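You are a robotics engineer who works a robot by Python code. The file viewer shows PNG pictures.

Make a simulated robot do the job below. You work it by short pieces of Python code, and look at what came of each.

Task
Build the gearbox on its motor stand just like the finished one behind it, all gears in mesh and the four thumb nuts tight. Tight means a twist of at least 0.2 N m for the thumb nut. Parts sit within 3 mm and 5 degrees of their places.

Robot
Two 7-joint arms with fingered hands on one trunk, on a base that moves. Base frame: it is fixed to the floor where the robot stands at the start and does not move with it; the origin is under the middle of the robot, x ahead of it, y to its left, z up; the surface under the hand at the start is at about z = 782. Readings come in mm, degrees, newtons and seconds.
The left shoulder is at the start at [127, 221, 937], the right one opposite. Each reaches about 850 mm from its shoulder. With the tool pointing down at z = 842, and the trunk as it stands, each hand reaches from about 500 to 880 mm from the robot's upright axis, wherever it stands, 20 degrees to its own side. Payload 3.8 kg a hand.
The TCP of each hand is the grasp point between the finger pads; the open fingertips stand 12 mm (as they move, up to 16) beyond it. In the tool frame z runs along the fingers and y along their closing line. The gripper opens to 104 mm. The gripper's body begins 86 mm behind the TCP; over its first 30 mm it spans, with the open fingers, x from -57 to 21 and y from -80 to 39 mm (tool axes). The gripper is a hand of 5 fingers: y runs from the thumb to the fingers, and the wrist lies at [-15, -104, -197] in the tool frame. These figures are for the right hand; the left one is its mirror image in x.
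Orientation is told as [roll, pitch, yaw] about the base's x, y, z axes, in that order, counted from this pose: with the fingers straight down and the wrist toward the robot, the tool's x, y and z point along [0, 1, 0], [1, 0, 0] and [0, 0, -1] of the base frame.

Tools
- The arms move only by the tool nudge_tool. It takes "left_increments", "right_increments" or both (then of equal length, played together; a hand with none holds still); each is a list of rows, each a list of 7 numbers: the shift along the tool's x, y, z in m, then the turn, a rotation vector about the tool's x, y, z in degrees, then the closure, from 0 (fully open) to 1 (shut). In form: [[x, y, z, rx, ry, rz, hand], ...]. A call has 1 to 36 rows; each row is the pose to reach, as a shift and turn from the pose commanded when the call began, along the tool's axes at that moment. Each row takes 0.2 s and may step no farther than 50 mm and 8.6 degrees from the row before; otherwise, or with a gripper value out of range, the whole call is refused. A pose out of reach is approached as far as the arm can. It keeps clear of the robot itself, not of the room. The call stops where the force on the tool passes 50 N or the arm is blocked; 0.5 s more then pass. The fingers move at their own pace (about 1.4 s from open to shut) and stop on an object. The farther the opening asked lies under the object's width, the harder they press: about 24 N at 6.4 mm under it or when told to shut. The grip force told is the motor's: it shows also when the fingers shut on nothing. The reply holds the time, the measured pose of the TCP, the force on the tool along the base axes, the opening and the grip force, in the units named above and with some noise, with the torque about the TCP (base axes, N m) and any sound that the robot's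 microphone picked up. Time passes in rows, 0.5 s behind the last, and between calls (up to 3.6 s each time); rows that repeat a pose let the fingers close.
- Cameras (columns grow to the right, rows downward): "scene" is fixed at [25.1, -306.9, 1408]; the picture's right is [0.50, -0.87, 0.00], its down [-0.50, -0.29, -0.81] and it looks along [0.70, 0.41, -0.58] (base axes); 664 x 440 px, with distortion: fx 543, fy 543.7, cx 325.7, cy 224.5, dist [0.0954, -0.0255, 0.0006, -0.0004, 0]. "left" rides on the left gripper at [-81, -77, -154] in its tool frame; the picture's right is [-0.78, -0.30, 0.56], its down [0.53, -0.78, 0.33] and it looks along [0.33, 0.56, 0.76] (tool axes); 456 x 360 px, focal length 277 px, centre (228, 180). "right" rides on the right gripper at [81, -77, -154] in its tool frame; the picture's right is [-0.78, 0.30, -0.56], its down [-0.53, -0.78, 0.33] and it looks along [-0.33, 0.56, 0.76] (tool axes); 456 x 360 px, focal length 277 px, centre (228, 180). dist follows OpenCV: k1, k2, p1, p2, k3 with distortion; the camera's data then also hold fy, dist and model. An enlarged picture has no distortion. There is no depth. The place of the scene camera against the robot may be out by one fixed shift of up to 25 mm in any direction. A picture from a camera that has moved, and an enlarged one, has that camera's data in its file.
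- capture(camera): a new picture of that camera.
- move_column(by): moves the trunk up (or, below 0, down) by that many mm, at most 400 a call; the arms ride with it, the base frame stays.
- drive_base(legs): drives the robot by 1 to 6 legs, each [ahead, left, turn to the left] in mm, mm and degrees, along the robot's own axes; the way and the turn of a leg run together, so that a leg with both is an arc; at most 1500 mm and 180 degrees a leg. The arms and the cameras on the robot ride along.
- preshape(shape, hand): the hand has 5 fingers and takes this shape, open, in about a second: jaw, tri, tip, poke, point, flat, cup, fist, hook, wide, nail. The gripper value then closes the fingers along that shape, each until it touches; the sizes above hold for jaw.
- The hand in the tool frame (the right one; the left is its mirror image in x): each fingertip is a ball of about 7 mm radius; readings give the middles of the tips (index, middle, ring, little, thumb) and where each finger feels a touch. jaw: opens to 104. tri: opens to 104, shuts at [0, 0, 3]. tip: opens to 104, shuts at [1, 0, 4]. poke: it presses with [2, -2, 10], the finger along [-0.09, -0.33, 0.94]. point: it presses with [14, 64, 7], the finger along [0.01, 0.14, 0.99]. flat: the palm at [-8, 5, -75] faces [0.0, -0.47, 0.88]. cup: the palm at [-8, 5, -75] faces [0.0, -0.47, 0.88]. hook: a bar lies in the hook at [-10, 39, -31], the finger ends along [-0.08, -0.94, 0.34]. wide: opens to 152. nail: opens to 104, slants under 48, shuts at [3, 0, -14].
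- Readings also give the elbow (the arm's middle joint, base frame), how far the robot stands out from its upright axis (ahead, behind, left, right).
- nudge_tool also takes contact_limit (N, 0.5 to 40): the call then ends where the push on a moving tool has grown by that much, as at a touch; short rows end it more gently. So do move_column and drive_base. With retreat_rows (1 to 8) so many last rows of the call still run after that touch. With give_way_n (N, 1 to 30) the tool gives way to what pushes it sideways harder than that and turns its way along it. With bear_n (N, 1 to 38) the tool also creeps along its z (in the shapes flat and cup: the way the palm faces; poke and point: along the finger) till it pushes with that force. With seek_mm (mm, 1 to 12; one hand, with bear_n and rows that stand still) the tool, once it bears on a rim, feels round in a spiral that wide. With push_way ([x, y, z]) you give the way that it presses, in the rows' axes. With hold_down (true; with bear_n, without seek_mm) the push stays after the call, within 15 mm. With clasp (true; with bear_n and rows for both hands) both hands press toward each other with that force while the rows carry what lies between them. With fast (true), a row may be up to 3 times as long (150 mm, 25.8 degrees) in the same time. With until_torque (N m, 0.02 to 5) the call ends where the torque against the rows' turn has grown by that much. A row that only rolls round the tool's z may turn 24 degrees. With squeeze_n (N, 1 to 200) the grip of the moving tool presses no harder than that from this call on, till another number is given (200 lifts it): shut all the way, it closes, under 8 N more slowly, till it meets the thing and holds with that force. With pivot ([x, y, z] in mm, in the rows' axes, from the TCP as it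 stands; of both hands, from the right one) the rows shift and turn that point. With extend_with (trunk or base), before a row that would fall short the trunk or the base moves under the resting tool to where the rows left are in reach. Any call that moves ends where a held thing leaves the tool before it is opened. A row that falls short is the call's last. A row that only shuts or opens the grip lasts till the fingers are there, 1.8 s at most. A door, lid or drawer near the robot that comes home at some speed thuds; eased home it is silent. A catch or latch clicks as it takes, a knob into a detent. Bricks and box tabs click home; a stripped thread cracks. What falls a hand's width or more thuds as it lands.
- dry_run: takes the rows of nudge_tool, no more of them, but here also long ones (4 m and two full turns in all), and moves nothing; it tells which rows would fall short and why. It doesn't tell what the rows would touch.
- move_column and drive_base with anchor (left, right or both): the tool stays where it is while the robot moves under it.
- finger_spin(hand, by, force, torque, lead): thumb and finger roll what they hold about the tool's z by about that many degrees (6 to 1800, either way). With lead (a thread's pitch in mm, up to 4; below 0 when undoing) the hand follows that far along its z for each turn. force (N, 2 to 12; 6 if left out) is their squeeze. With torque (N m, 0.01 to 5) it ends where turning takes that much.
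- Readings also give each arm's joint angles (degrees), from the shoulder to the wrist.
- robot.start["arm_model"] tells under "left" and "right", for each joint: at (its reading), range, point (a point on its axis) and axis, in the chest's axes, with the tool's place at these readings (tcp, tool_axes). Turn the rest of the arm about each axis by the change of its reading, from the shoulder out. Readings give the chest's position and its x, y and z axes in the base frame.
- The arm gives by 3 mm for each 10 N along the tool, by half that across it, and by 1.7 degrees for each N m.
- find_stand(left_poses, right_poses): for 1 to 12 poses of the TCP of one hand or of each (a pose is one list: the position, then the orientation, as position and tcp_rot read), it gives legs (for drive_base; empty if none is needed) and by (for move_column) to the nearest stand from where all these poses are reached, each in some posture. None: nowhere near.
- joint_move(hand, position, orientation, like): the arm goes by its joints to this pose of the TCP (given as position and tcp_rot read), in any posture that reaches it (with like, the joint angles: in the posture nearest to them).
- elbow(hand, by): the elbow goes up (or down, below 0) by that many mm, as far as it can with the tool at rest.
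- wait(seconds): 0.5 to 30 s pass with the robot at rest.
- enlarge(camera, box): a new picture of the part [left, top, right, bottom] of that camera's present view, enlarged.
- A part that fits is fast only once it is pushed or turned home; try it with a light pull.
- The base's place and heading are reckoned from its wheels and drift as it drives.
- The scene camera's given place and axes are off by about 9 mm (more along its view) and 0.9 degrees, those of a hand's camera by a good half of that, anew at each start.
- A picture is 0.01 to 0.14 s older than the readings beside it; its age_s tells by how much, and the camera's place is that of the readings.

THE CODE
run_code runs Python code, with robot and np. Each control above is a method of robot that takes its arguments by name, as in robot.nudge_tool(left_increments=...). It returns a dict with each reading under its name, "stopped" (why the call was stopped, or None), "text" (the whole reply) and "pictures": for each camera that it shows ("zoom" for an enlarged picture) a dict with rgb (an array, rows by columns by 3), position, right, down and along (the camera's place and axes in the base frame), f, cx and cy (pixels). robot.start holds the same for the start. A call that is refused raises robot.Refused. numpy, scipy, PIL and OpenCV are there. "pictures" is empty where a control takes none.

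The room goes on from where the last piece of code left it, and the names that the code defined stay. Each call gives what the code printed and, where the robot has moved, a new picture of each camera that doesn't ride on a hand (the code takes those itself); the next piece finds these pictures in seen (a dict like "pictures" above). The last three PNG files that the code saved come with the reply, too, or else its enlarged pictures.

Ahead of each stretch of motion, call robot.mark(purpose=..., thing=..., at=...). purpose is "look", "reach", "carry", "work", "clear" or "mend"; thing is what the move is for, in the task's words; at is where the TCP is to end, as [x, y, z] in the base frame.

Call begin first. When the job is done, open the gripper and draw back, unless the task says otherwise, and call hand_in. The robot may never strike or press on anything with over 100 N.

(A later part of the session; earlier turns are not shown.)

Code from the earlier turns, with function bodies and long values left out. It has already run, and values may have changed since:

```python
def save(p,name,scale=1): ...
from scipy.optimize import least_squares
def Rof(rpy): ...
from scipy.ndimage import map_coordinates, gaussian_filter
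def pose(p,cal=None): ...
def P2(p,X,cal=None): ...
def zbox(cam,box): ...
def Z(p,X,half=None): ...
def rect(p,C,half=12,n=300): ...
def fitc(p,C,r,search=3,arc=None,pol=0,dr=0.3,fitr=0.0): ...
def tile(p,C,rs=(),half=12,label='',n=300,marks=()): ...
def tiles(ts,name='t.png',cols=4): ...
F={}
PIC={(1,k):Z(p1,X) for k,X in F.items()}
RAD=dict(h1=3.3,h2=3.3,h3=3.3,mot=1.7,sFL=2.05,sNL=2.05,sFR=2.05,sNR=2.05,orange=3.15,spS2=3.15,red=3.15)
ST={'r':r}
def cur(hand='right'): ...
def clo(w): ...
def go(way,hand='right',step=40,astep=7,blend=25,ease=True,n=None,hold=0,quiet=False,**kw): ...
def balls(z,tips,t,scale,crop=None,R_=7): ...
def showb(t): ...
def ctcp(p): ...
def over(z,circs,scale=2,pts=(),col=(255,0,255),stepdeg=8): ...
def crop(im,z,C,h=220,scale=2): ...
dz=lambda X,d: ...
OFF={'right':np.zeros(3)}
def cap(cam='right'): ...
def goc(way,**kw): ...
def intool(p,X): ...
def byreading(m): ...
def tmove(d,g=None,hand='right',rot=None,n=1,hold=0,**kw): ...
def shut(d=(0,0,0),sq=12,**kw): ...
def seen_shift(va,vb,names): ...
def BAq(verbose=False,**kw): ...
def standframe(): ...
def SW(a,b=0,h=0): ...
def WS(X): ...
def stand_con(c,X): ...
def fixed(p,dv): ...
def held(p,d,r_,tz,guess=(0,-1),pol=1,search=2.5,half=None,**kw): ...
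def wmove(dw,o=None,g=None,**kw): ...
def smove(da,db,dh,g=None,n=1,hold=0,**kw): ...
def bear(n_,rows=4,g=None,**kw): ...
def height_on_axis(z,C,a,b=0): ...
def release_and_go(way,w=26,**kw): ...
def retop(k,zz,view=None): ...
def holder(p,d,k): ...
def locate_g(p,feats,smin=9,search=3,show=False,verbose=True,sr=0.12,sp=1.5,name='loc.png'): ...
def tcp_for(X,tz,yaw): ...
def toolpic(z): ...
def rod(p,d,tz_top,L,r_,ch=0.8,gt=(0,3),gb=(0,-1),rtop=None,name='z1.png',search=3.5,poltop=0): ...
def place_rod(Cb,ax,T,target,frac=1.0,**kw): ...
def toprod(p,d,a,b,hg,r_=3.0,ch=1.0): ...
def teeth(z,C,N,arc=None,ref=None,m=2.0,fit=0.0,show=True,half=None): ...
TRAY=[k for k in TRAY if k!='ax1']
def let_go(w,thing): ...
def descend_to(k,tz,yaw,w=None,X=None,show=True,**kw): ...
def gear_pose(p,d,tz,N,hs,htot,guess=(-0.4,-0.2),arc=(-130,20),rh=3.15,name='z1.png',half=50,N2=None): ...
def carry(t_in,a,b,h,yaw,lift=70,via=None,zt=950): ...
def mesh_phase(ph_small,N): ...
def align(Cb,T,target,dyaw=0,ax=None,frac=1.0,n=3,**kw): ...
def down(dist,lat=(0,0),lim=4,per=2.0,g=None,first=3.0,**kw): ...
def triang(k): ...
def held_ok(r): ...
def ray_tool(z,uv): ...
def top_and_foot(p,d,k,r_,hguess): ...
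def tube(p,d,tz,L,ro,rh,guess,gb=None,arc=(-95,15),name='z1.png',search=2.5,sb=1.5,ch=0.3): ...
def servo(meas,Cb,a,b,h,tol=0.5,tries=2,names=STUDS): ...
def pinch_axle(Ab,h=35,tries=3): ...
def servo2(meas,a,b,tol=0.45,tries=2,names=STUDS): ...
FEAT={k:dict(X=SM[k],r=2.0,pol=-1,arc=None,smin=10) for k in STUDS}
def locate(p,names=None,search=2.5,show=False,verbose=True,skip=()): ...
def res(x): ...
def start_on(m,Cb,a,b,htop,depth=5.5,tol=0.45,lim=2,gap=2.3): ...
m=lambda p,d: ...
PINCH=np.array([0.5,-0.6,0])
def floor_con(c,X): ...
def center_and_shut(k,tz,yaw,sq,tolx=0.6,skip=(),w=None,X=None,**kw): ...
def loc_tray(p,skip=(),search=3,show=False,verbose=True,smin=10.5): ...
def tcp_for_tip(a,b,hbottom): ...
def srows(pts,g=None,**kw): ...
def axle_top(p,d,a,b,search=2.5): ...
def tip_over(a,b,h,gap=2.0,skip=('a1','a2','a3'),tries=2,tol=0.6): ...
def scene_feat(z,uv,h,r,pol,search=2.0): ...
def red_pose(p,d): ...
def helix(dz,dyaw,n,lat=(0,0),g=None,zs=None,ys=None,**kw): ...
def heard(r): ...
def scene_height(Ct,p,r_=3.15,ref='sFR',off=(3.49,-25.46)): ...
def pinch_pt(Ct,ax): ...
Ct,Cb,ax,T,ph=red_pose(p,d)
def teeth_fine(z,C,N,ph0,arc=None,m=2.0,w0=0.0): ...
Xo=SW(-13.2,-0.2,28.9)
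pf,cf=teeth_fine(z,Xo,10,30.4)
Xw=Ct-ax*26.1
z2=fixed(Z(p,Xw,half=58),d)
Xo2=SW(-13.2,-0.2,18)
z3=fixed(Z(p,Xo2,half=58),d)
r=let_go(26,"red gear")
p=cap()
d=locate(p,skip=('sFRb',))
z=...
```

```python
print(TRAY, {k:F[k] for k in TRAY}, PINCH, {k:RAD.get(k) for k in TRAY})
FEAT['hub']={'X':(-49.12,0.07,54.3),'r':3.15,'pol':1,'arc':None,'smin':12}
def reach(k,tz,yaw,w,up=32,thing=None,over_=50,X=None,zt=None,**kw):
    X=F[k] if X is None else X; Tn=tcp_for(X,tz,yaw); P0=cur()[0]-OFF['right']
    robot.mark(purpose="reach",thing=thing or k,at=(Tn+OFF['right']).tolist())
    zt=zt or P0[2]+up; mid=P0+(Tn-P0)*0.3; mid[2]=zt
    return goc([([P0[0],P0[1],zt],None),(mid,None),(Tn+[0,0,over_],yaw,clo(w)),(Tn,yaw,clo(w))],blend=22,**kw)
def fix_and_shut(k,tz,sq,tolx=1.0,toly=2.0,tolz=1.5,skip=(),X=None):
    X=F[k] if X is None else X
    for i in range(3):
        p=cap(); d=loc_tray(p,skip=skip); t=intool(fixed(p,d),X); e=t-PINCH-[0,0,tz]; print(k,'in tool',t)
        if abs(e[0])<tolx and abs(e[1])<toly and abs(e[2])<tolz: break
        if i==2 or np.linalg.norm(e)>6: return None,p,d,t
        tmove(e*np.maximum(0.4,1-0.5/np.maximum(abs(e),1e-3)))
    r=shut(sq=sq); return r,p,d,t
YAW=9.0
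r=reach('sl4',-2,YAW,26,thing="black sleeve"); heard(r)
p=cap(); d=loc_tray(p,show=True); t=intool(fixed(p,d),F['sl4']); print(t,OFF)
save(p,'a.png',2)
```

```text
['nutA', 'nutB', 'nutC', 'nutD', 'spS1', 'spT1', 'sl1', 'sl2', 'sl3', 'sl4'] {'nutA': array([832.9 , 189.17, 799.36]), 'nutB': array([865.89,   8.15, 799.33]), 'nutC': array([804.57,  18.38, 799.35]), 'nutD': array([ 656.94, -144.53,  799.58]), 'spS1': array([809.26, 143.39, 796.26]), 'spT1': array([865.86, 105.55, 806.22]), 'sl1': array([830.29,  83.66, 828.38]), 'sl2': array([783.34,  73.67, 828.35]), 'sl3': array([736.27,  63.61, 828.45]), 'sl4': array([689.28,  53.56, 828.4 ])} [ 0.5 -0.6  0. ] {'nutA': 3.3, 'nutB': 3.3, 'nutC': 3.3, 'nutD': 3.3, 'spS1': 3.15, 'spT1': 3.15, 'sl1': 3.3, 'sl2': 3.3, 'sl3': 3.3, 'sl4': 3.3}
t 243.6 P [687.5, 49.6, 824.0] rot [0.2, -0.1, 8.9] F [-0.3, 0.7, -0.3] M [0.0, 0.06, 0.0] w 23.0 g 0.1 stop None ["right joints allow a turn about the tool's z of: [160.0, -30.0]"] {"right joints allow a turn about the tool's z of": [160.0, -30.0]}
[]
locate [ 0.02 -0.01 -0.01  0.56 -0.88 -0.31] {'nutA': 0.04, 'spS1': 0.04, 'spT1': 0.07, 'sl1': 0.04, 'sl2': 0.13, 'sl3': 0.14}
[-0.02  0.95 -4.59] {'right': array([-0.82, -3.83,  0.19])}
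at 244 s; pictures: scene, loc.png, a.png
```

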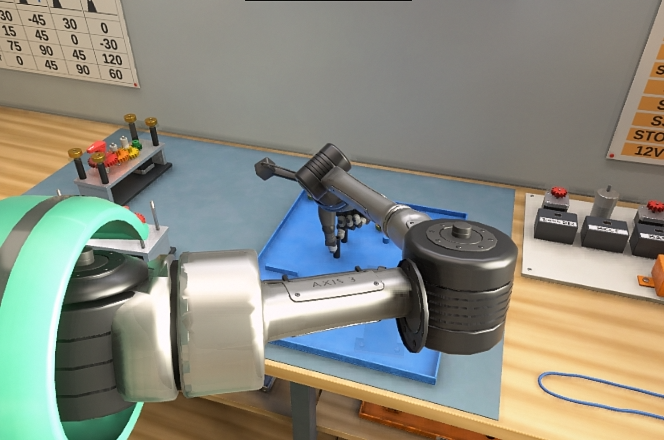

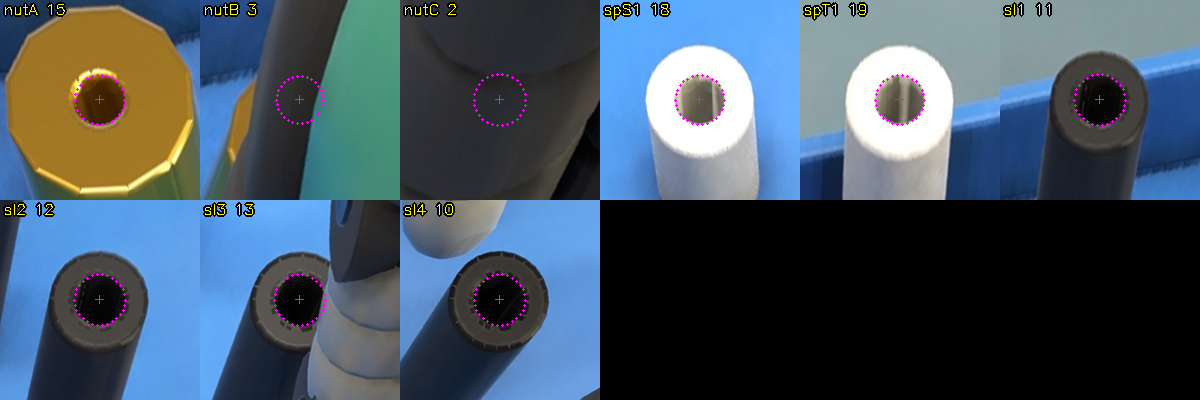

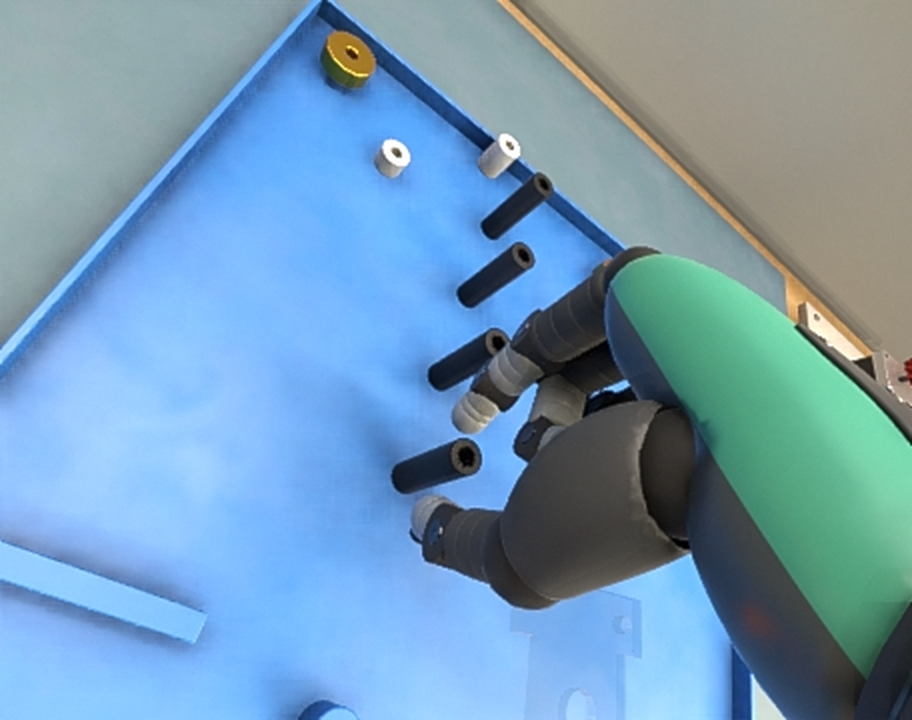

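```python
PL={}
def keep_plate(p,d,tag):
    out=[]
    for X in [(700,-30,790),(710,-90,790),(660,-70,790),(615,-80,790),(570,-90,790),(525,-65,790),(535,-130,790)]:
        uv=P2(p,np.array(X,float))
        if 0<uv[0]<456 and 0<uv[1]<360: out.append(fixed(Z(p,np.array(X,float),half=45),d))
    PL[tag]=out; return out
print(len(keep_plate(p,d,'sl4')))
r=shut((-0.1,0.9,0),sq=3); TZ=t[2]; TRAY.remove('sl4')
OFFS=np.array([-0.3,-1.2,0.8])
def to_stand(t_in,a,b,h,yaw,thing,zt,lift=45,off=None):
    """carry the held point t_in (tool) to the stand point (a,b,h), passing at TCP height zt"""
    off=OFFS if off is None else off
    P0=cur()[0]; Tn=SW(a,b,h)-Rof([0,0,yaw])@np.array(t_in)+off
    robot.mark(purpose="carry",thing=thing,at=Tn.tolist())
    mid=P0+(Tn-P0)*0.4; mid[2]=zt
    way=[(P0+[0,0,lift],None),(mid,yaw),([Tn[0],Tn[1],max(zt,Tn[2])],yaw)]
    if Tn[2]<zt-3: way.append((Tn,yaw))
    return go(way,blend=30)
def sleeve_pose(p,d,guess=(0.4,-0.4)):
    Ct,Cb,ax,T=tube(p,d,TZ,42,6.5,3.3,guess,search=2.5,sb=2.5); return Ct,Cb,ax,T
if held_ok(r):
    r=to_stand((0.4,-0.6,TZ+42),85,-26,57.35+13,YAW,"black sleeve",zt=958); heard(r)
    p=cap(); d=locate(p,show=True); Ct,Cb,ax,T=sleeve_pose(p,d); print(OFF)
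    save(p,'a.png',2)
```

```text
3
t 244.9 P [688.9, 50.4, 824.0] rot [0.2, -0.1, 8.9] F [0.1, 1.0, -0.8] M [0.03, 0.0, 0.0] w 9.6 g 3.2 stop None ["right joints allow a turn about the tool's z of: [160.0, -30.0]"] {'right_touch': [[2.0, 4.0, 4.2], None, None, None, [-1.9, -7.9, 2.7]], "right joints allow a turn about the tool's z of": [160.0, -30.0]}
t 248.5 P [438.0, 471.9, 953.4] rot [0.0, 0.2, 9.3] F [-0.2, 0.4, 1.0] M [0.01, 0.01, -0.03] w 8.4 g 2.9 stop None ["right joints allow a turn about the tool's z of: [60.0, -80.0]"] {'right_touch': [[2.0, 4.8, 4.6], None, None, None, [-0.2, -7.9, 3.3]], "right joints allow a turn about the tool's z of": [60.0, -80.0]}
[]
locate [ 0.03  0.03  0.05  1.53 -0.54  0.1 ] {'sFL': 0.01, 'sNR': 0.01, 'sFLb': 0.03, 'sNLb': 0.1, 'sNRb': 0.05}
tool top [ 0.97 -1.34 -4.58] bottom [ 2.85  1.08 37.09] | stand top [ 87.6  -26.47 113.57] bottom [ 89.05 -24.15  71.88] lean [-1.98 -3.16]
{'right': array([-0.47, -1.73, -1.22])}
at 248 s; pictures: scene, loc.png, z1.png, a.png
```

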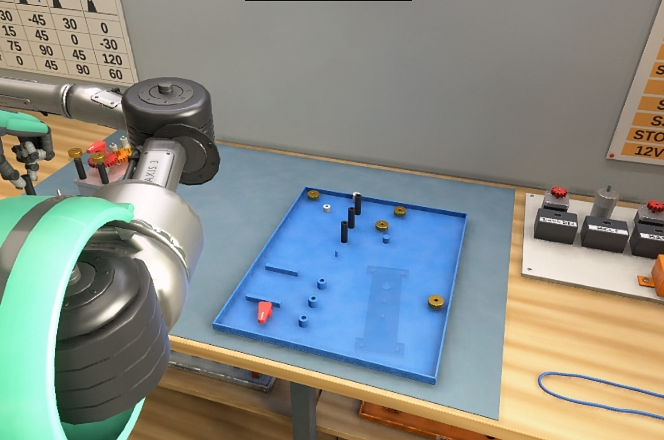

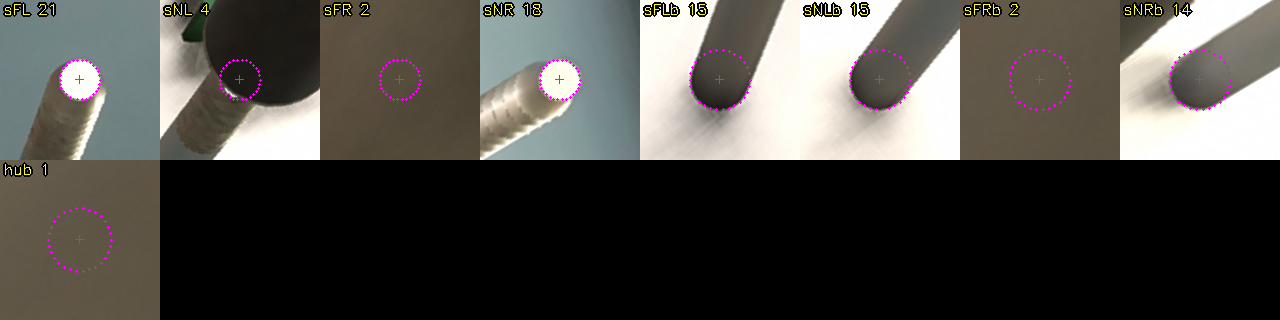

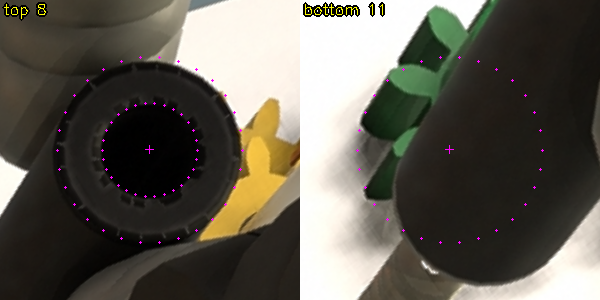

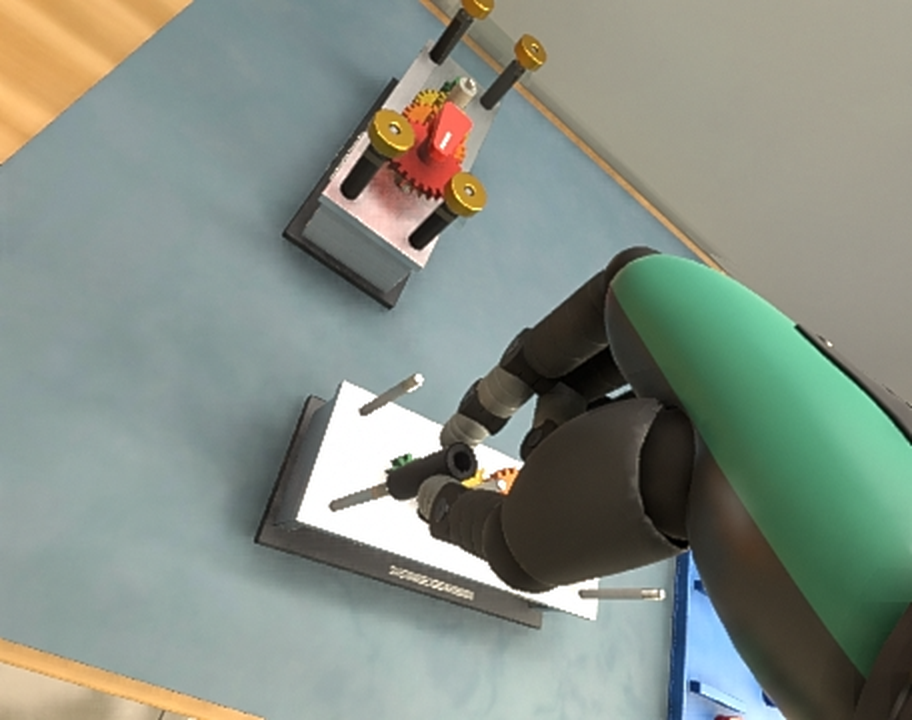

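```python
def sleeve_pose(p,d,guess=(0.7,-1.0)):
    q=fixed(p,d); T,Rt=ctcp(q); X=T+Rt@np.array([guess[0],guess[1],TZ]); z=fixed(Z(p,X),d)
    C0,_,s=fitc(z,X,3.45,search=2.5,pol=1); Ct,rr,s1=fitc(z,C0-[0,0,0.4],6.45,search=0.8,pol=1,arc=(60,330)); 
    tt=Rt.T@(C0-T); Xb=T+Rt@np.array([tt[0],tt[1],TZ+41.6]); zb=fixed(Z(p,Xb),d); Cb,_,s2=fitc(zb,Xb,6.45,search=3,arc=(-100,60),pol=1)
    Ct=C0; ax=(Ct-Cb)/np.linalg.norm(Ct-Cb)
    tiles([tile(z,Ct,[3.45,6.5],half=10,label='top %.0f'%s),tile(zb,Cb,[6.45],half=10,label='bottom %.0f'%s2)],'z1.png')
    print('tool top',tt,'bottom',Rt.T@(Cb-T),'| stand top',WS(Ct),'bottom',WS(Cb),'lean',np.degrees((WS(Ct)-WS(Cb))[:2]/41.6))
    return Ct,Cb-0.4*ax,ax,T
Ct,Cb,ax,T=sleeve_pose(p,d)
zm=zbox('right',[170,20,270,130]); PIC['model']=fixed(zm,d); save(zm,'a.png',2)
zm=zbox('right',[195,40,255,100]); PIC['model2']=fixed(zm,d); save(zm,'b.png',2)
```

```text
tool top [ 0.83 -1.42 -4.59] bottom [ 0.66 -2.45 37.02] | stand top [ 87.48 -26.57 113.58] bottom [ 87.35 -27.94  71.98] lean [0.18 1.88]
at 248 s; pictures: z1.png, a.png, b.png
```

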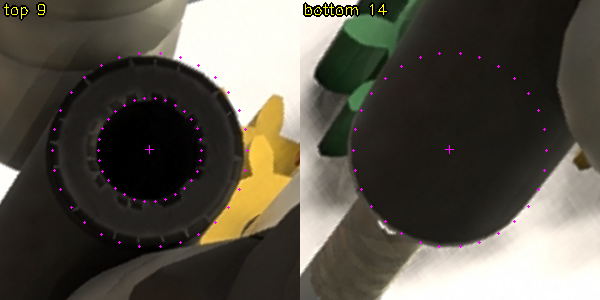

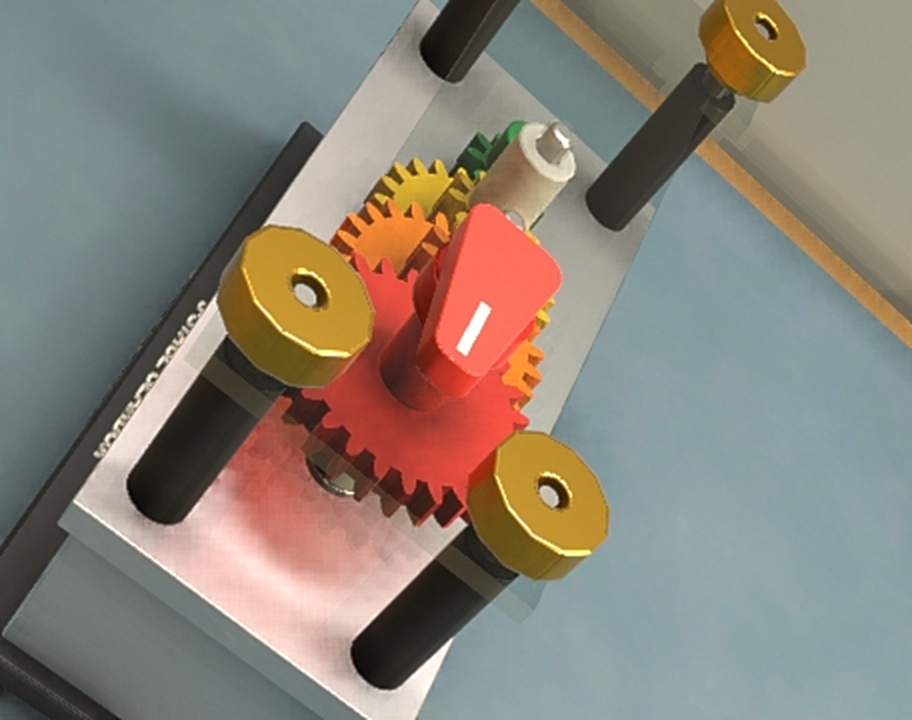

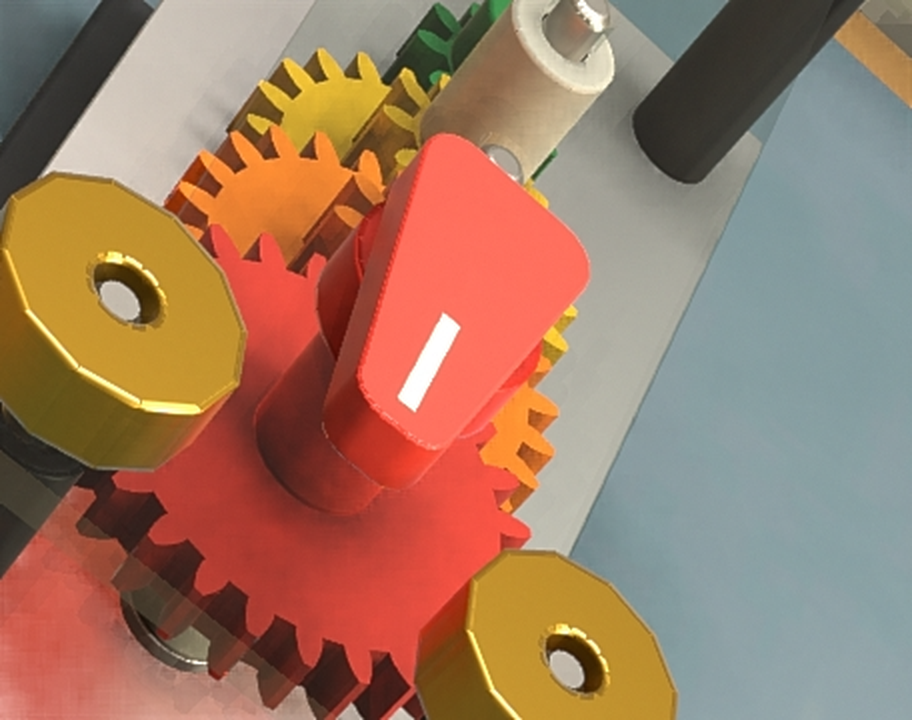

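```python
def slide_on(Cb,Cp,a,b,htop,depth,lim=3,per=4.5,gain=0.85,slow=(3.0,3.5),blend=1.0,**kw):
    """centre the part's lower end Cb on (a,b) on the way down, then move the pinch Cp onto the axis as it goes on"""
    B=WS(Cb); Pp=WS(Cp); e0=gain*(np.array([a,b])-B[:2]); e1=e0+blend*(B[:2]-Pp[:2]); gap=B[2]-htop
    zs=[]; z_=0
    while z_<gap+depth-1e-6:
        g_=gap-z_; st=1.6 if -slow[1]<g_<=slow[0]+1e-6 else (min(per,g_-slow[0]) if g_>0 else per)
        z_=min(z_+max(st,0.8),gap+depth); zs.append(z_)
    pts=[]
    for z_ in zs:
        f0=np.clip(z_/max(gap-slow[0]-1,1),0,1); f1=np.clip((z_-gap-3)/10,0,1); e=e0*f0+(e1-e0)*f1; pts.append((e[0],e[1],-z_))
    return srows(pts,contact_limit=lim,**kw)
r=slide_on(Cb,Ct-ax*(3.5-TZ),85,-26,57.35,42); heard(r)
p=cap(); d=locate(p,skip=('sNL','sNLb')); Ct,Cb,ax,T=sleeve_pose(p,d)
```

```text
t 252.2 P [439.6, 469.7, 897.9] rot [0.0, 0.2, 9.2] F [-0.6, -0.2, -0.4] M [0.01, 0.01, 0.01] w 8.5 g 2.9 stop None ["right joints allow a turn about the tool's z of: [60.0, -80.0]"] {'right_touch': [[2.4, 3.8, 4.3], None, None, None, [-0.5, -7.5, 3.7]], "right joints allow a turn about the tool's z of": [60.0, -80.0]}
[]
locate [ 0.01  0.   -0.    0.68  0.29 -0.06] {'sFL': 0.01, 'sFLb': 0.03, 'sNRb': 0.01}
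tool top [ 0.46 -1.9  -4.58] bottom [ 0.99 -2.59 37.01] | stand top [ 84.7  -25.38  57.82] bottom [ 85.31 -26.28  16.23] lean [-0.84  1.24]
at 252 s; pictures: scene, z1.png
```

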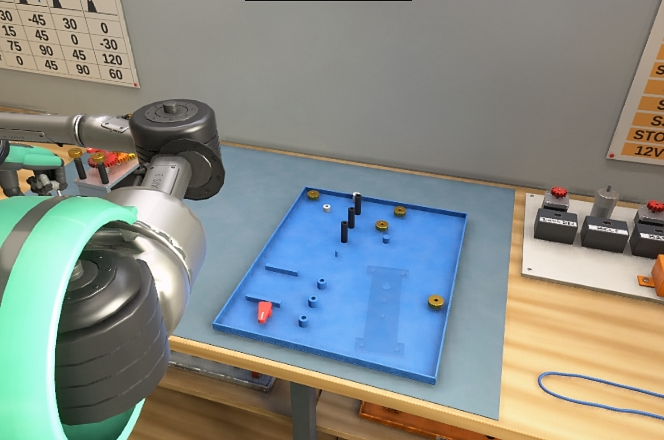

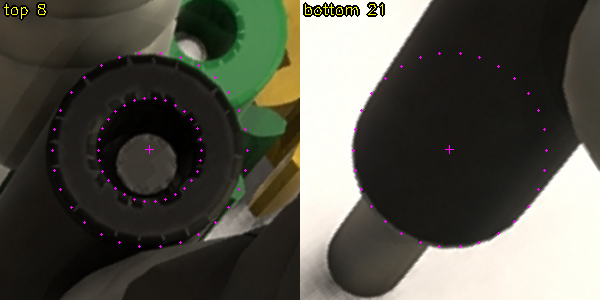

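```python
r=let_go(26,"black sleeve"); heard(r)
p=cap(); save(zbox('right',[140,180,300,320]),'a.png',1.5); FEAT.pop('sNLb')
OFFT=np.array([0.2,-3.2,1.2])
def reach(k,tz,yaw,w,zt=928,thing=None,over_=50,X=None,off=None,**kw):
    X=F[k] if X is None else X; Tn=tcp_for(X,tz,yaw)+(OFFT if off is None else off); P0=cur()[0]
    robot.mark(purpose="reach",thing=thing or k,at=Tn.tolist())
    mid=P0+(Tn-P0)*0.62; mid[2]=zt
    r=go([([P0[0],P0[1],zt+4],None),(mid,None),(Tn+[0,0,over_],yaw,clo(w)),(Tn,yaw,clo(w))],blend=18,**kw)
    print('reached - aimed',cur()[0]-Tn); return r
r=reach('sl3',-3,YAW,26,thing="black sleeve"); heard(r)
r,p,d,t=fix_and_shut('sl3',-3,3,tolz=2.2); print(OFF)
```

```text
t 253.9 P [439.8, 469.9, 897.9] rot [0.0, 0.2, 9.2] F [0.9, 0.4, -0.2] M [0.0, -0.01, 0.0] w 27.3 g 0.0 stop None ["right joints allow a turn about the tool's z of: [60.0, -80.0]"] {'right_mean force': [-0.01, 0.04, 0.09], "right joints allow a turn about the tool's z of": [60.0, -80.0]}
['right_mean force: [-0.01, 0.04, 0.09]']
t 257.8 P [737.9, 58.8, 826.7] rot [-0.4, -0.2, 8.9] F [-0.6, 0.0, -0.3] M [-0.02, 0.0, 0.01] w 27.3 g 0.1 stop None ["right joints allow a turn about the tool's z of: [110.0, -20.0]"] {"right joints allow a turn about the tool's z of": [110.0, -20.0]}
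reached - aimed [ 0.76 -1.21  0.05]
[]
locate [-0.02 -0.03 -0.05  0.46  0.22 -0.86] {'nutA': 0.04, 'spS1': 0.04, 'spT1': 0.06, 'sl1': 0.03, 'sl2': 0.08, 'sl3': 0.07}
sl3 in tool [ 2.23 -1.49 -1.28]
t 258.3 P [735.6, 59.4, 825.5] rot [-0.3, -0.2, 8.8] F [0.4, -0.2, -0.8] M [0.02, -0.01, -0.01] w 27.3 g 0.3 stop None ["right joints allow a turn about the tool's z of: [120.0, -20.0]"] {"right joints allow a turn about the tool's z of": [120.0, -20.0]}
locate [ 0.    0.   -0.02 -0.02  0.66 -0.02] {'nutA': 0.02, 'spS1': 0.06, 'spT1': 0.01, 'sl1': 0.06, 'sl2': 0.04, 'sl3': 0.05}
sl3 in tool [ 1.21 -0.08 -2.45]
t 259.8 P [735.7, 59.6, 825.6] rot [-0.4, -0.2, 8.9] F [0.1, 0.8, 0.2] M [-0.01, 0.04, -0.02] w 9.4 g 2.7 stop None ["right joints allow a turn about the tool's z of: [120.0, -20.0]"] {'right_mean force': [-0.14, 0.09, 0.21], 'right_touch': [[1.5, 8.0, 4.4], None, None, None, [0.5, -5.0, 4.4]], "right joints allow a turn about the tool's z of": [120.0, -20.0]}
{'right': array([-0.95, -3.02, -0.5 ])}
at 260 s; pictures: scene, a.png
```

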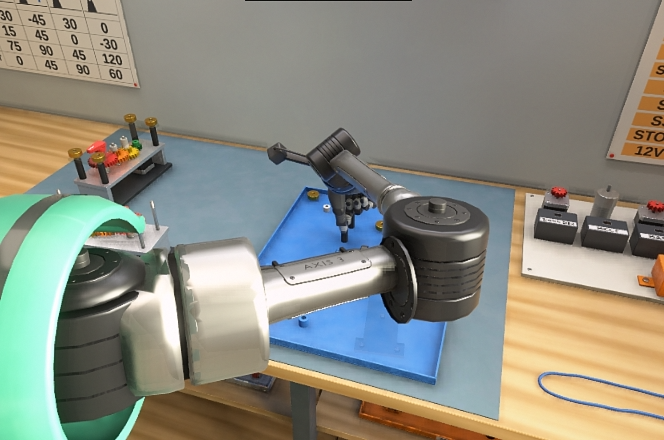

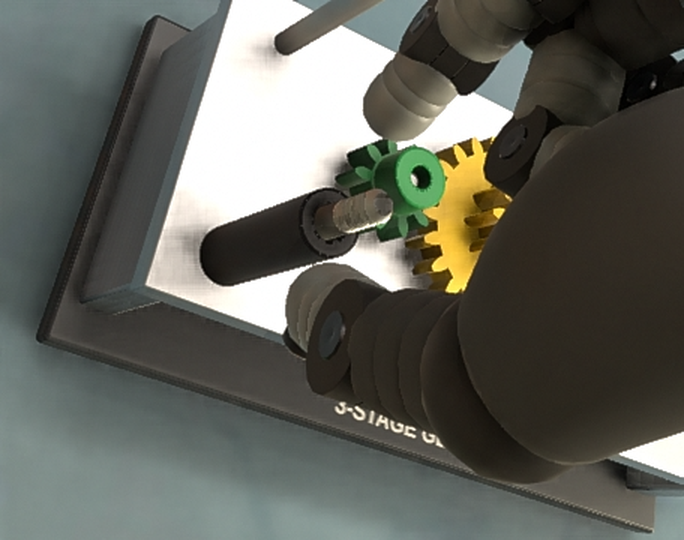

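```python
TZ=t[2]; TRAY.remove('sl3'); OFFT=np.array([-0.8,-2.0,0.0])
OFFS=np.array([-0.47,-1.73,-1.22])+(SW(-1.6,0,0)-SW(0,0,0))
if held_ok(r):
    r=to_stand((0.8,-0.3,TZ+42),85,26,57.35+12,YAW,"black sleeve",zt=958); heard(r)
    p=cap(); d=locate(p,show=True,skip=('sFL',)); Ct,Cb,ax,T=sleeve_pose(p,d,guess=(0.8,0)); print(OFF)
```

```text
t 263.5 P [489.2, 483.5, 957.5] rot [0.1, 0.2, 8.8] F [0.1, 0.4, -0.3] M [0.02, 0.0, 0.0] w 6.7 g 2.8 stop None ["right joints allow a turn about the tool's z of: [50.0, -70.0]"] {'right_touch': [[1.9, 8.6, 3.8], None, None, None, [1.6, -3.9, 3.6]], "right joints allow a turn about the tool's z of": [50.0, -70.0]}
[]
locate [ 0.07  0.1  -0.03  1.33 -0.18  0.83] {'sNL': 0.02, 'sFR': 0.09, 'sFLb': 0.02, 'hub': 0.14}
tool top [ 2.44  2.7  -2.47] bottom [ 2.38  1.19 39.16] | stand top [ 84.82  30.84 115.51] bottom [85.04 29.07 73.89] lean [-0.3   2.43]
{'right': array([-1.02, -2.61, -1.19])}
at 264 s; pictures: scene, loc.png, z1.png
```

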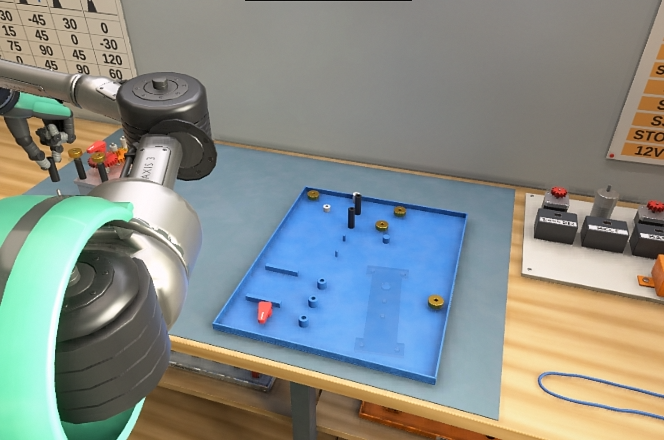

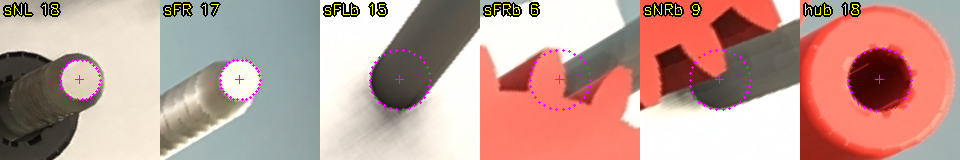

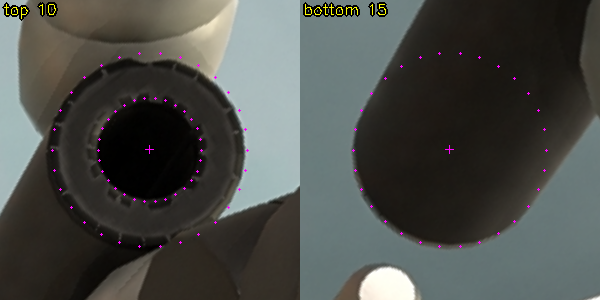

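```python
r=slide_on(Cb,Ct-ax*(3.5-TZ),85,26,57.35,42); heard(r)
p=cap(); d=locate(p,skip=('sFL','sFLb')); Ct,Cb,ax,T=sleeve_pose(p,d,guess=(1.8,2))
ok=r['stopped'] is None and WS(Cb)[2]<25 and np.linalg.norm(WS(Cb)[:2]-[85,26])<1.5
if ok:
    r=let_go(26,"black sleeve"); heard(r); FEAT.pop('sFLb')
    p=cap(); save(zbox('right',[140,180,300,320]),'a.png',1.5)
    r=reach('sl2',-3,YAW,26,thing="black sleeve"); heard(r)
    r,p,d,t=fix_and_shut('sl2',-3,3,tolx=1.2,tolz=2.2); print(OFF)
```

```text
t 265.8 P [486.7, 483.3, 939.4] rot [0.1, 0.2, 8.9] F [-0.9, 0.6, 0.0] M [-0.01, -0.01, 0.0] w 7.7 g 2.7 stop stopped in row 9 (right hand): the force on the tool changed by as much as was asked; the commanded pose now lies on the row's line, as far along as the tool got ["right joints allow a turn about the tool's z of: [50.0, -70.0]", "stopped in row 9 (right hand): the force on the tool changed by as much as was asked; the commanded pose now lies on the row's line, as far along as the tool got"] {'right_touch': [[3.0, 7.5, 4.1], None, None, None, [3.6, -3.3, 3.1]], "right joints allow a turn about the tool's z of": [50.0, -70.0]}
['stopped in row 9 (right hand): the force on the tool changed by as much as was asked; the ']
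locate [0.   0.09 0.04 0.57 1.22 0.99] {'sNL': 0.02, 'sFR': 0.07, 'hub': 0.1}
tool top [ 3.12  3.59 -2.46] bottom [ 2.04  0.56 39.16] | stand top [84.72 28.65 97.08] bottom [84.18 25.28 55.48] lean [0.74 4.63]
at 266 s; pictures: scene, z1.png
```

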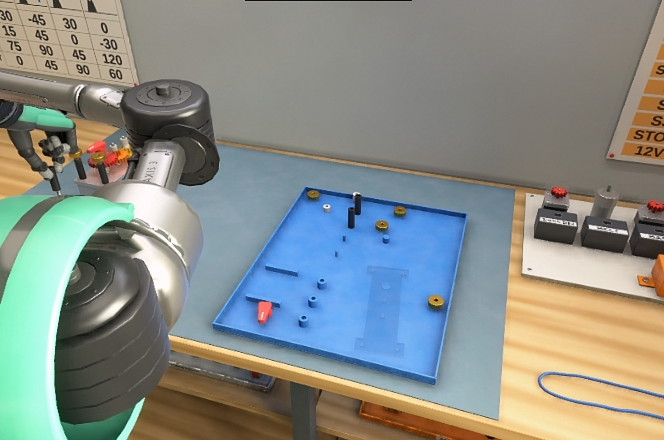

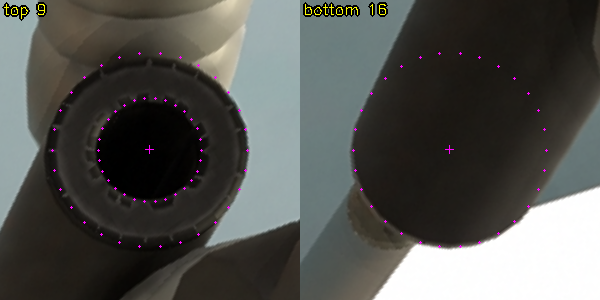

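```python
s=cap('scene'); z=Z(s,SW(85,26,62),half=22); save(z,'a.png',1.5)
z=fixed(Z(p,SW(85,26,57)),d); save(over(z,[(SW(85,26,57.35),3),(SW(85,26,45),3),(Cb,6.5)],scale=2),'b.png')
print(ST['r']['right_fingertips'])
```

```text
[[1.0, 12.0, 3.8], [-8.4, -3.6, -52.6], [-24.9, -6.7, -59.4], [-35.6, -6.7, -67.3], [0.3, -10.3, 3.2]]
at 266 s; pictures: a.png, b.png
```

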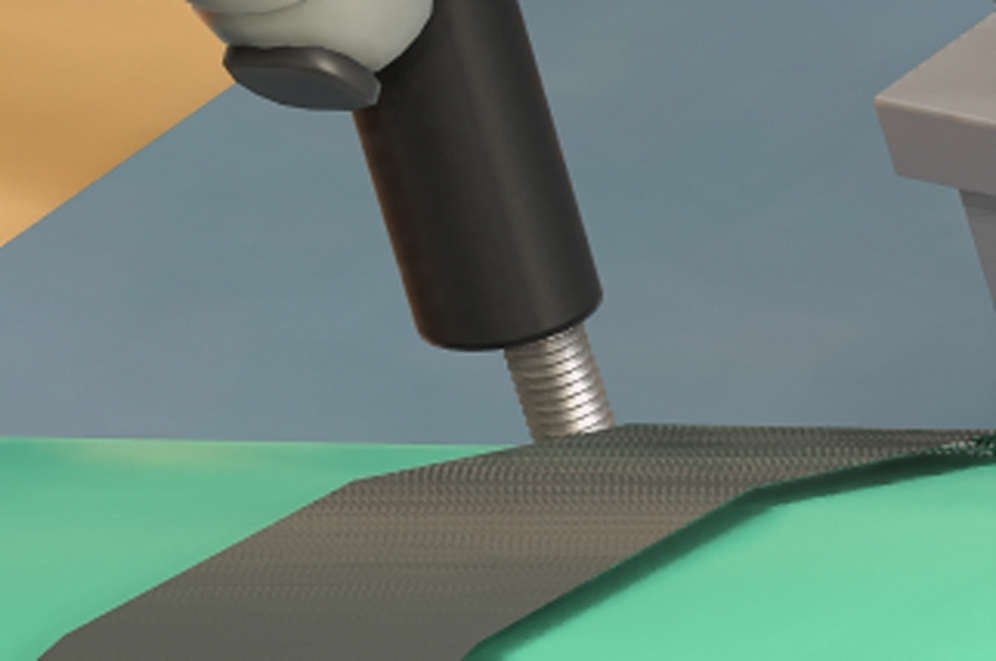

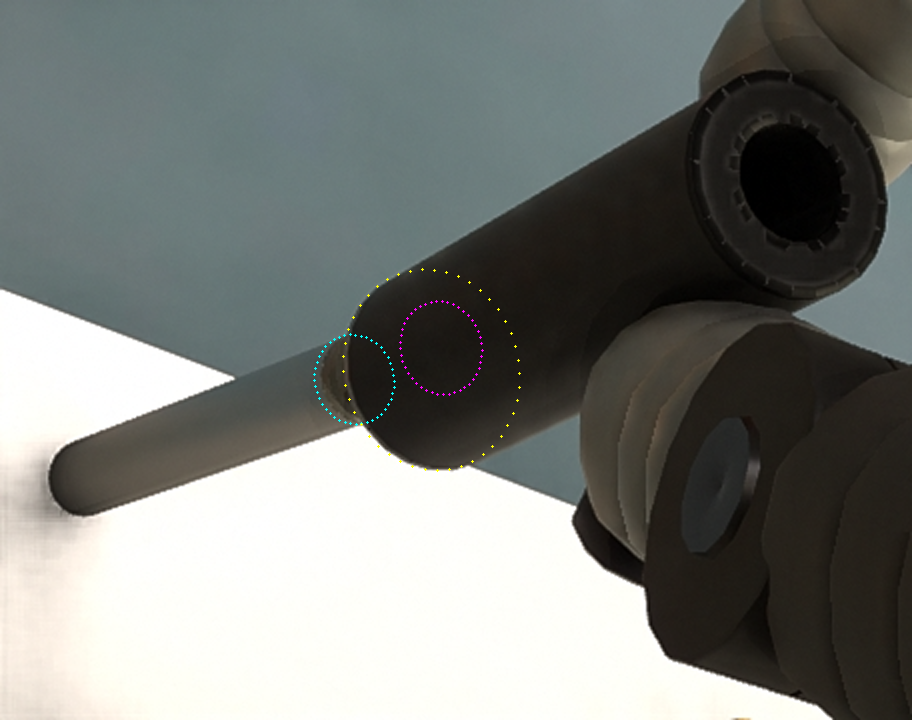

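```python
robot.mark(purpose="mend",thing="black sleeve",at=(cur()[0]+SW(0,1.5,2)-SW(0,0,0)).tolist())
r=srows([(0,0,1.5),(-0.1,1.2,2.2)]); TZ=-4.6
p=cap(); d=locate(p,skip=('sFL','sFLb')); Ct,Cb,ax,T=sleeve_pose(p,d,guess=(3.5,2))
s=cap('scene'); zs_=Z(s,SW(85,26,62),half=22); save(zs_,'a.png',1.5)
```

```text
t 266.4 P [487.3, 481.8, 942.0] rot [0.2, 0.2, 8.9] F [0.4, 0.3, -0.6] M [0.01, 0.02, 0.01] w 7.7 g 3.2 stop None ["right joints allow a turn about the tool's z of: [50.0, -70.0]"] {'right_touch': [[3.4, 7.5, 2.9], None, None, None, [3.3, -3.7, 2.5]], "right joints allow a turn about the tool's z of": [50.0, -70.0]}
locate [-0.02  0.13  0.08  0.48 -0.08  0.58] {'sNL': 0.01, 'sFR': 0.06, 'hub': 0.06}
tool top [ 4.17  2.42 -4.6 ] bottom [ 2.85 -0.18 37.01] | stand top [ 85.44  29.34 101.69] bottom [84.55 26.4  60.09] lean [1.23 4.06]
at 266 s; pictures: scene, z1.png, a.png
```

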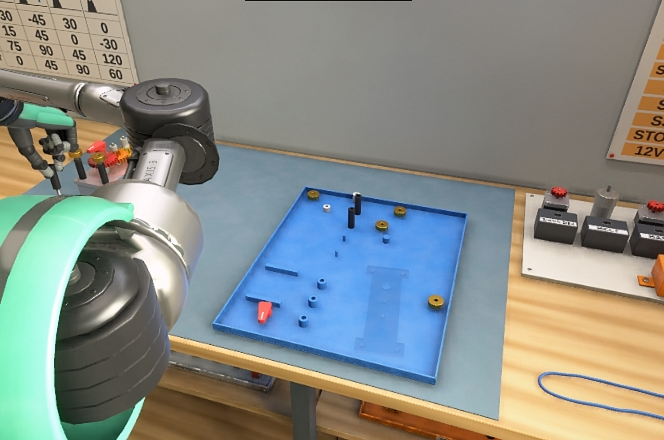

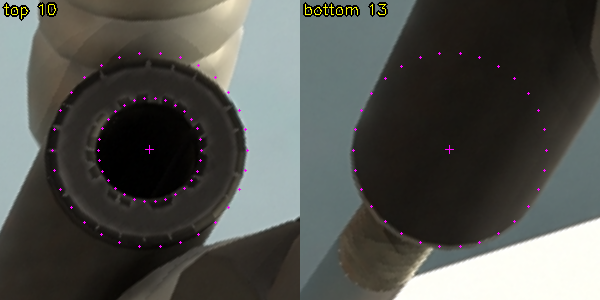

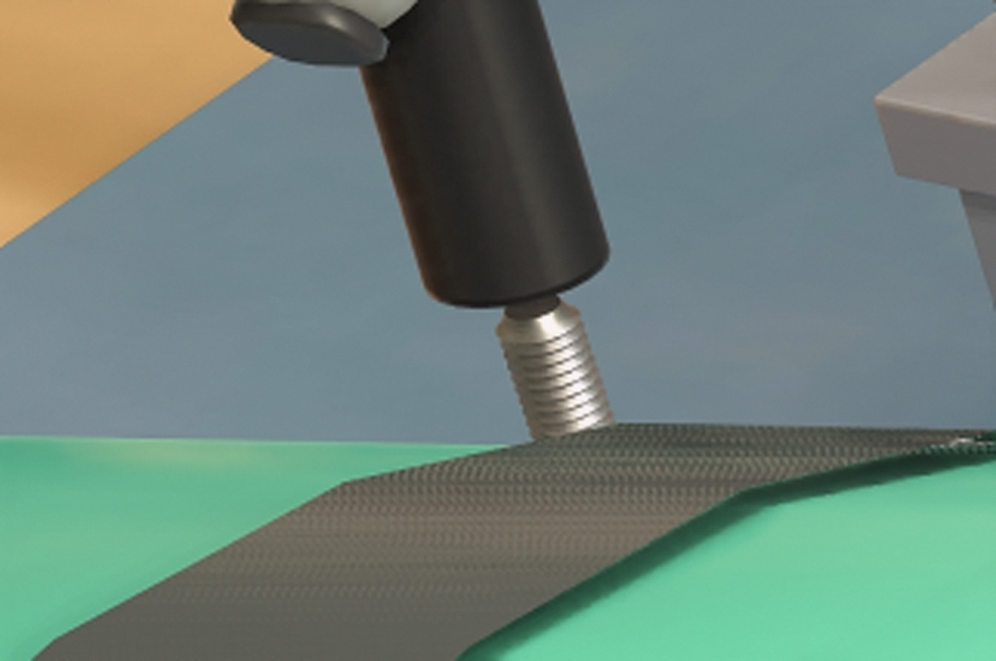

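```python
robot.mark(purpose="carry",thing="black sleeve",at=(cur()[0]+SW(-0.7,-2.2,-44)-SW(0,0,0)).tolist())
TZ=-5.3; Ct,Cb,ax,T=sleeve_pose(p,d,guess=(4.3,2))
r=slide_on(Cb,Ct-ax*(3.5-TZ),85,26,57.35,42,gain=0.0,blend=0.85); heard(r)
p=cap(); d=locate(p,skip=('sFL','sFLb')); Ct,Cb,ax,T=sleeve_pose(p,d,guess=(4,2))
ok=r['stopped'] is None and WS(Cb)[2]<25 and np.linalg.norm(WS(Cb)[:2]-[85,26])<1.5
if ok:
    r=let_go(26,"black sleeve"); heard(r); FEAT.pop('sFLb')
    p=cap(); save(zbox('right',[140,180,300,320]),'a.png',1.5)
    r=reach('sl2',-3,YAW,26,thing="black sleeve"); heard(r)
    r,p,d,t=fix_and_shut('sl2',-3,3,tolx=1.0,toly=1.5,tolz=2.2); print(OFF)
```

```text
tool top [ 4.52  2.06 -5.3 ] bottom [ 3.14 -0.43 36.31] | stand top [ 85.84  29.03 102.39] bottom [84.88 26.19 60.79] lean [1.33 3.92]
t 269.5 P [486.7, 481.2, 896.0] rot [0.2, 0.2, 8.8] F [-0.5, -0.8, 0.7] M [0.0, 0.03, 0.02] w 7.0 g 3.1 stop None ["right joints allow a turn about the tool's z of: [50.0, -70.0]"] {'right_touch': [[2.6, 6.6, 4.2], None, None, None, [2.3, -5.2, 3.1]], "right joints allow a turn about the tool's z of": [50.0, -70.0]}
[]
locate [ 0.   -0.01  0.   -0.01  0.02  0.44] {'sNL': 0.0, 'hub': 0.0}
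tool top [ 1.22  2.37 -5.31] bottom [ 3.9   0.56 36.32] | stand top [81.82 27.29 57.16] bottom [84.82 25.58 15.56] lean [-4.12  2.35]
t 271.0 P [486.9, 481.5, 896.0] rot [0.1, 0.1, 8.9] F [0.8, 0.6, 1.2] M [0.0, 0.0, -0.01] w 25.1 g 0.1 stop None ["right joints allow a turn about the tool's z of: [50.0, -70.0]"] {'right_mean force': [0.09, -0.42, 0.1], "right joints allow a turn about the tool's z of": [50.0, -70.0]}
['right_mean force: [0.09, -0.42, 0.1]']
t 274.8 P [783.7, 71.0, 824.6] rot [0.2, 0.2, 8.9] F [0.0, 0.2, 0.1] M [0.01, -0.01, -0.02] w 25.4 g 0.0 stop None ["right joints allow a turn about the tool's z of: [90.0, -20.0]"] {"right joints allow a turn about the tool's z of": [90.0, -20.0]}
reached - aimed [ 0.49 -0.27 -0.75]
[]
locate [-0.01 -0.02 -0.03 -0.46  0.75 -0.71] {'nutA': 0.06, 'spS1': 0.07, 'spT1': 0.01, 'sl2': 0.02}
sl2 in tool [-1.06 -0.79 -3.44]
t 275.2 P [782.9, 70.2, 825.0] rot [0.1, 0.1, 8.8] F [-0.4, -0.4, -0.1] M [0.0, -0.01, 0.0] w 25.4 g 0.1 stop None ["right joints allow a turn about the tool's z of: [90.0, -20.0]"] {"right joints allow a turn about the tool's z of": [90.0, -20.0]}
locate [ 0.01 -0.04 -0.01 -0.22  0.4  -0.88] {'nutA': 0.05, 'spS1': 0.1, 'spT1': 0.08, 'sl1': 0.13}
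sl2 in tool [ 0.52 -0.1  -3.01]
t 276.5 P [783.1, 70.5, 824.8] rot [0.2, 0.2, 8.9] F [-0.4, 0.8, -0.6] M [-0.01, 0.01, -0.01] w 8.5 g 2.8 stop None ["right joints allow a turn about the tool's z of: [90.0, -20.0]"] {'right_mean force': [-0.12, -0.01, 0.19], 'right_touch': [[2.4, 5.6, 4.0], None, None, None, [-1.0, -8.7, 3.0]], "right joints allow a turn about the tool's z of": [90.0, -20.0]}
{'right': array([-0.61, -2.98, -0.34])}
at 277 s; pictures: scene, z1.png, a.png
```

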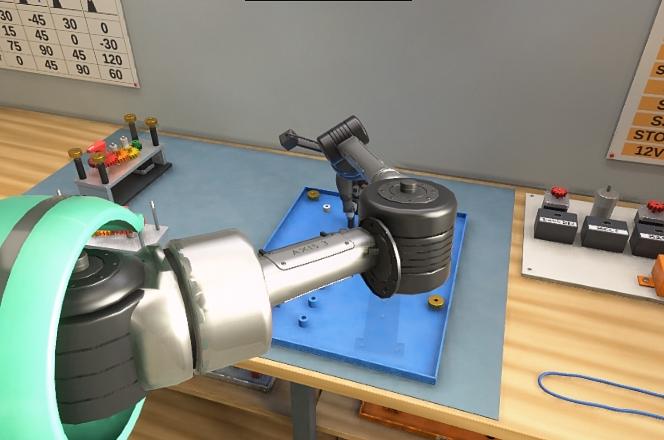

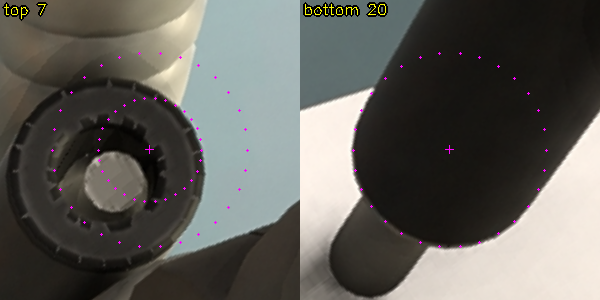

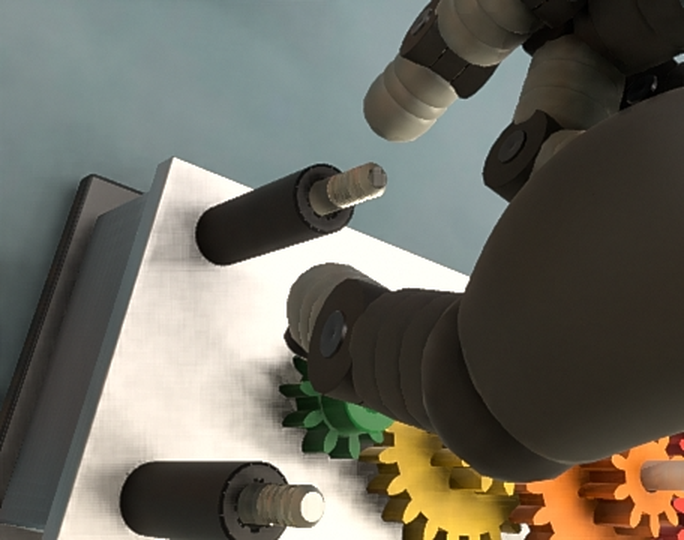

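```python
TZ=t[2]; TRAY.remove('sl2'); OFFT=np.array([-1.2,-2.4,0.2])
OFFS=np.array([-0.7,-1.7,-0.8])+(SW(-1.6,0,0)-SW(0,0,0))
def touch_mid(r=None):
    t_=(r or ST['r'])['right_touch']; return (np.array(t_[0])+np.array(t_[4]))/2
def approach(meas,a,b,htop,skip=(),gap=2.8,tol=0.6,tries=2):
    """measure, then centre while sinking to the gap, till the lower end is within tol"""
    for i in range(tries+1):
        p=cap(); d=locate(p,skip=skip); out=meas(p,d); B=WS(out[1]); e=np.array([a,b])-B[:2]
        if np.linalg.norm(e)<tol or i==tries or np.linalg.norm(e)>6: break
        c=e*np.maximum(0.3,1-0.45/np.maximum(abs(e),1e-3)); dz=max(B[2]-htop-gap,0.0)
        helix(dz,0,2 if dz>4 else 1,lat=c)
    print('left',e,'gap %.1f'%(B[2]-htop)); return p,d,out,e
if held_ok(r):
    g=touch_mid(r)
    r=to_stand((g[0],g[1]-0.8,TZ+42),-85,26,57.35+8,YAW,"black sleeve",zt=956); heard(r)
    p,d,(Ct,Cb,ax,T),e=approach(lambda p,d:sleeve_pose(p,d,guess=touch_mid()[:2]),-85,26,57.35,skip=('sFR',)); print(OFF)
    s=cap('scene'); zs_=Z(s,SW(-85,26,62),half=22); save(zs_,'a.png',1.5)
```

```text
t 279.5 P [542.2, 318.7, 947.4] rot [0.1, 0.0, 9.2] F [-0.2, 0.2, 0.4] M [0.04, 0.0, -0.01] w 7.3 g 2.8 stop None ["right joints allow a turn about the tool's z of: [290.0, -60.0]"] {'right_touch': [[1.7, 5.2, 4.0], None, None, None, [-1.1, -6.7, 2.7]], "right joints allow a turn about the tool's z of": [290.0, -60.0]}
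[]
locate [ 0.04  0.04 -0.1   0.55 -0.22 -0.22] {'sNR': 0.04, 'sFRb': 0.11, 'sNRb': 0.11, 'hub': 0.06}
tool top [ 0.5  -0.07 -3.01] bottom [ 0.77 -0.08 38.59] | stand top [-88.39  27.66 106.29] bottom [-88.11  27.62  64.69] lean [-0.39  0.05]
t 280.4 P [537.3, 322.1, 943.8] rot [0.2, 0.0, 9.3] F [0.6, -0.4, 0.0] M [-0.01, -0.02, -0.02] w 7.3 g 3.1 stop None ["right joints allow a turn about the tool's z of: [290.0, -60.0]"] {'right_touch': [[2.3, 6.3, 4.2], None, None, None, [-1.2, -6.9, 2.6]], "right joints allow a turn about the tool's z of": [290.0, -60.0]}
locate [ 0.03  0.16 -0.09  0.41  0.48  0.35] {'sNR': 0.02, 'sFRb': 0.14, 'sNRb': 0.1, 'hub': 0.05}
tool top [ 0.49 -0.08 -3.01] bottom [ 0.75  0.03 38.59] | stand top [-84.87  26.23 102.78] bottom [-84.53  26.27  61.18] lean [-0.47 -0.05]
left [-0.48 -0.27] gap 3.4
{'right': array([-1.98, -3.17, -1.61])}
at 280 s; pictures: scene, z1.png, a.png
```

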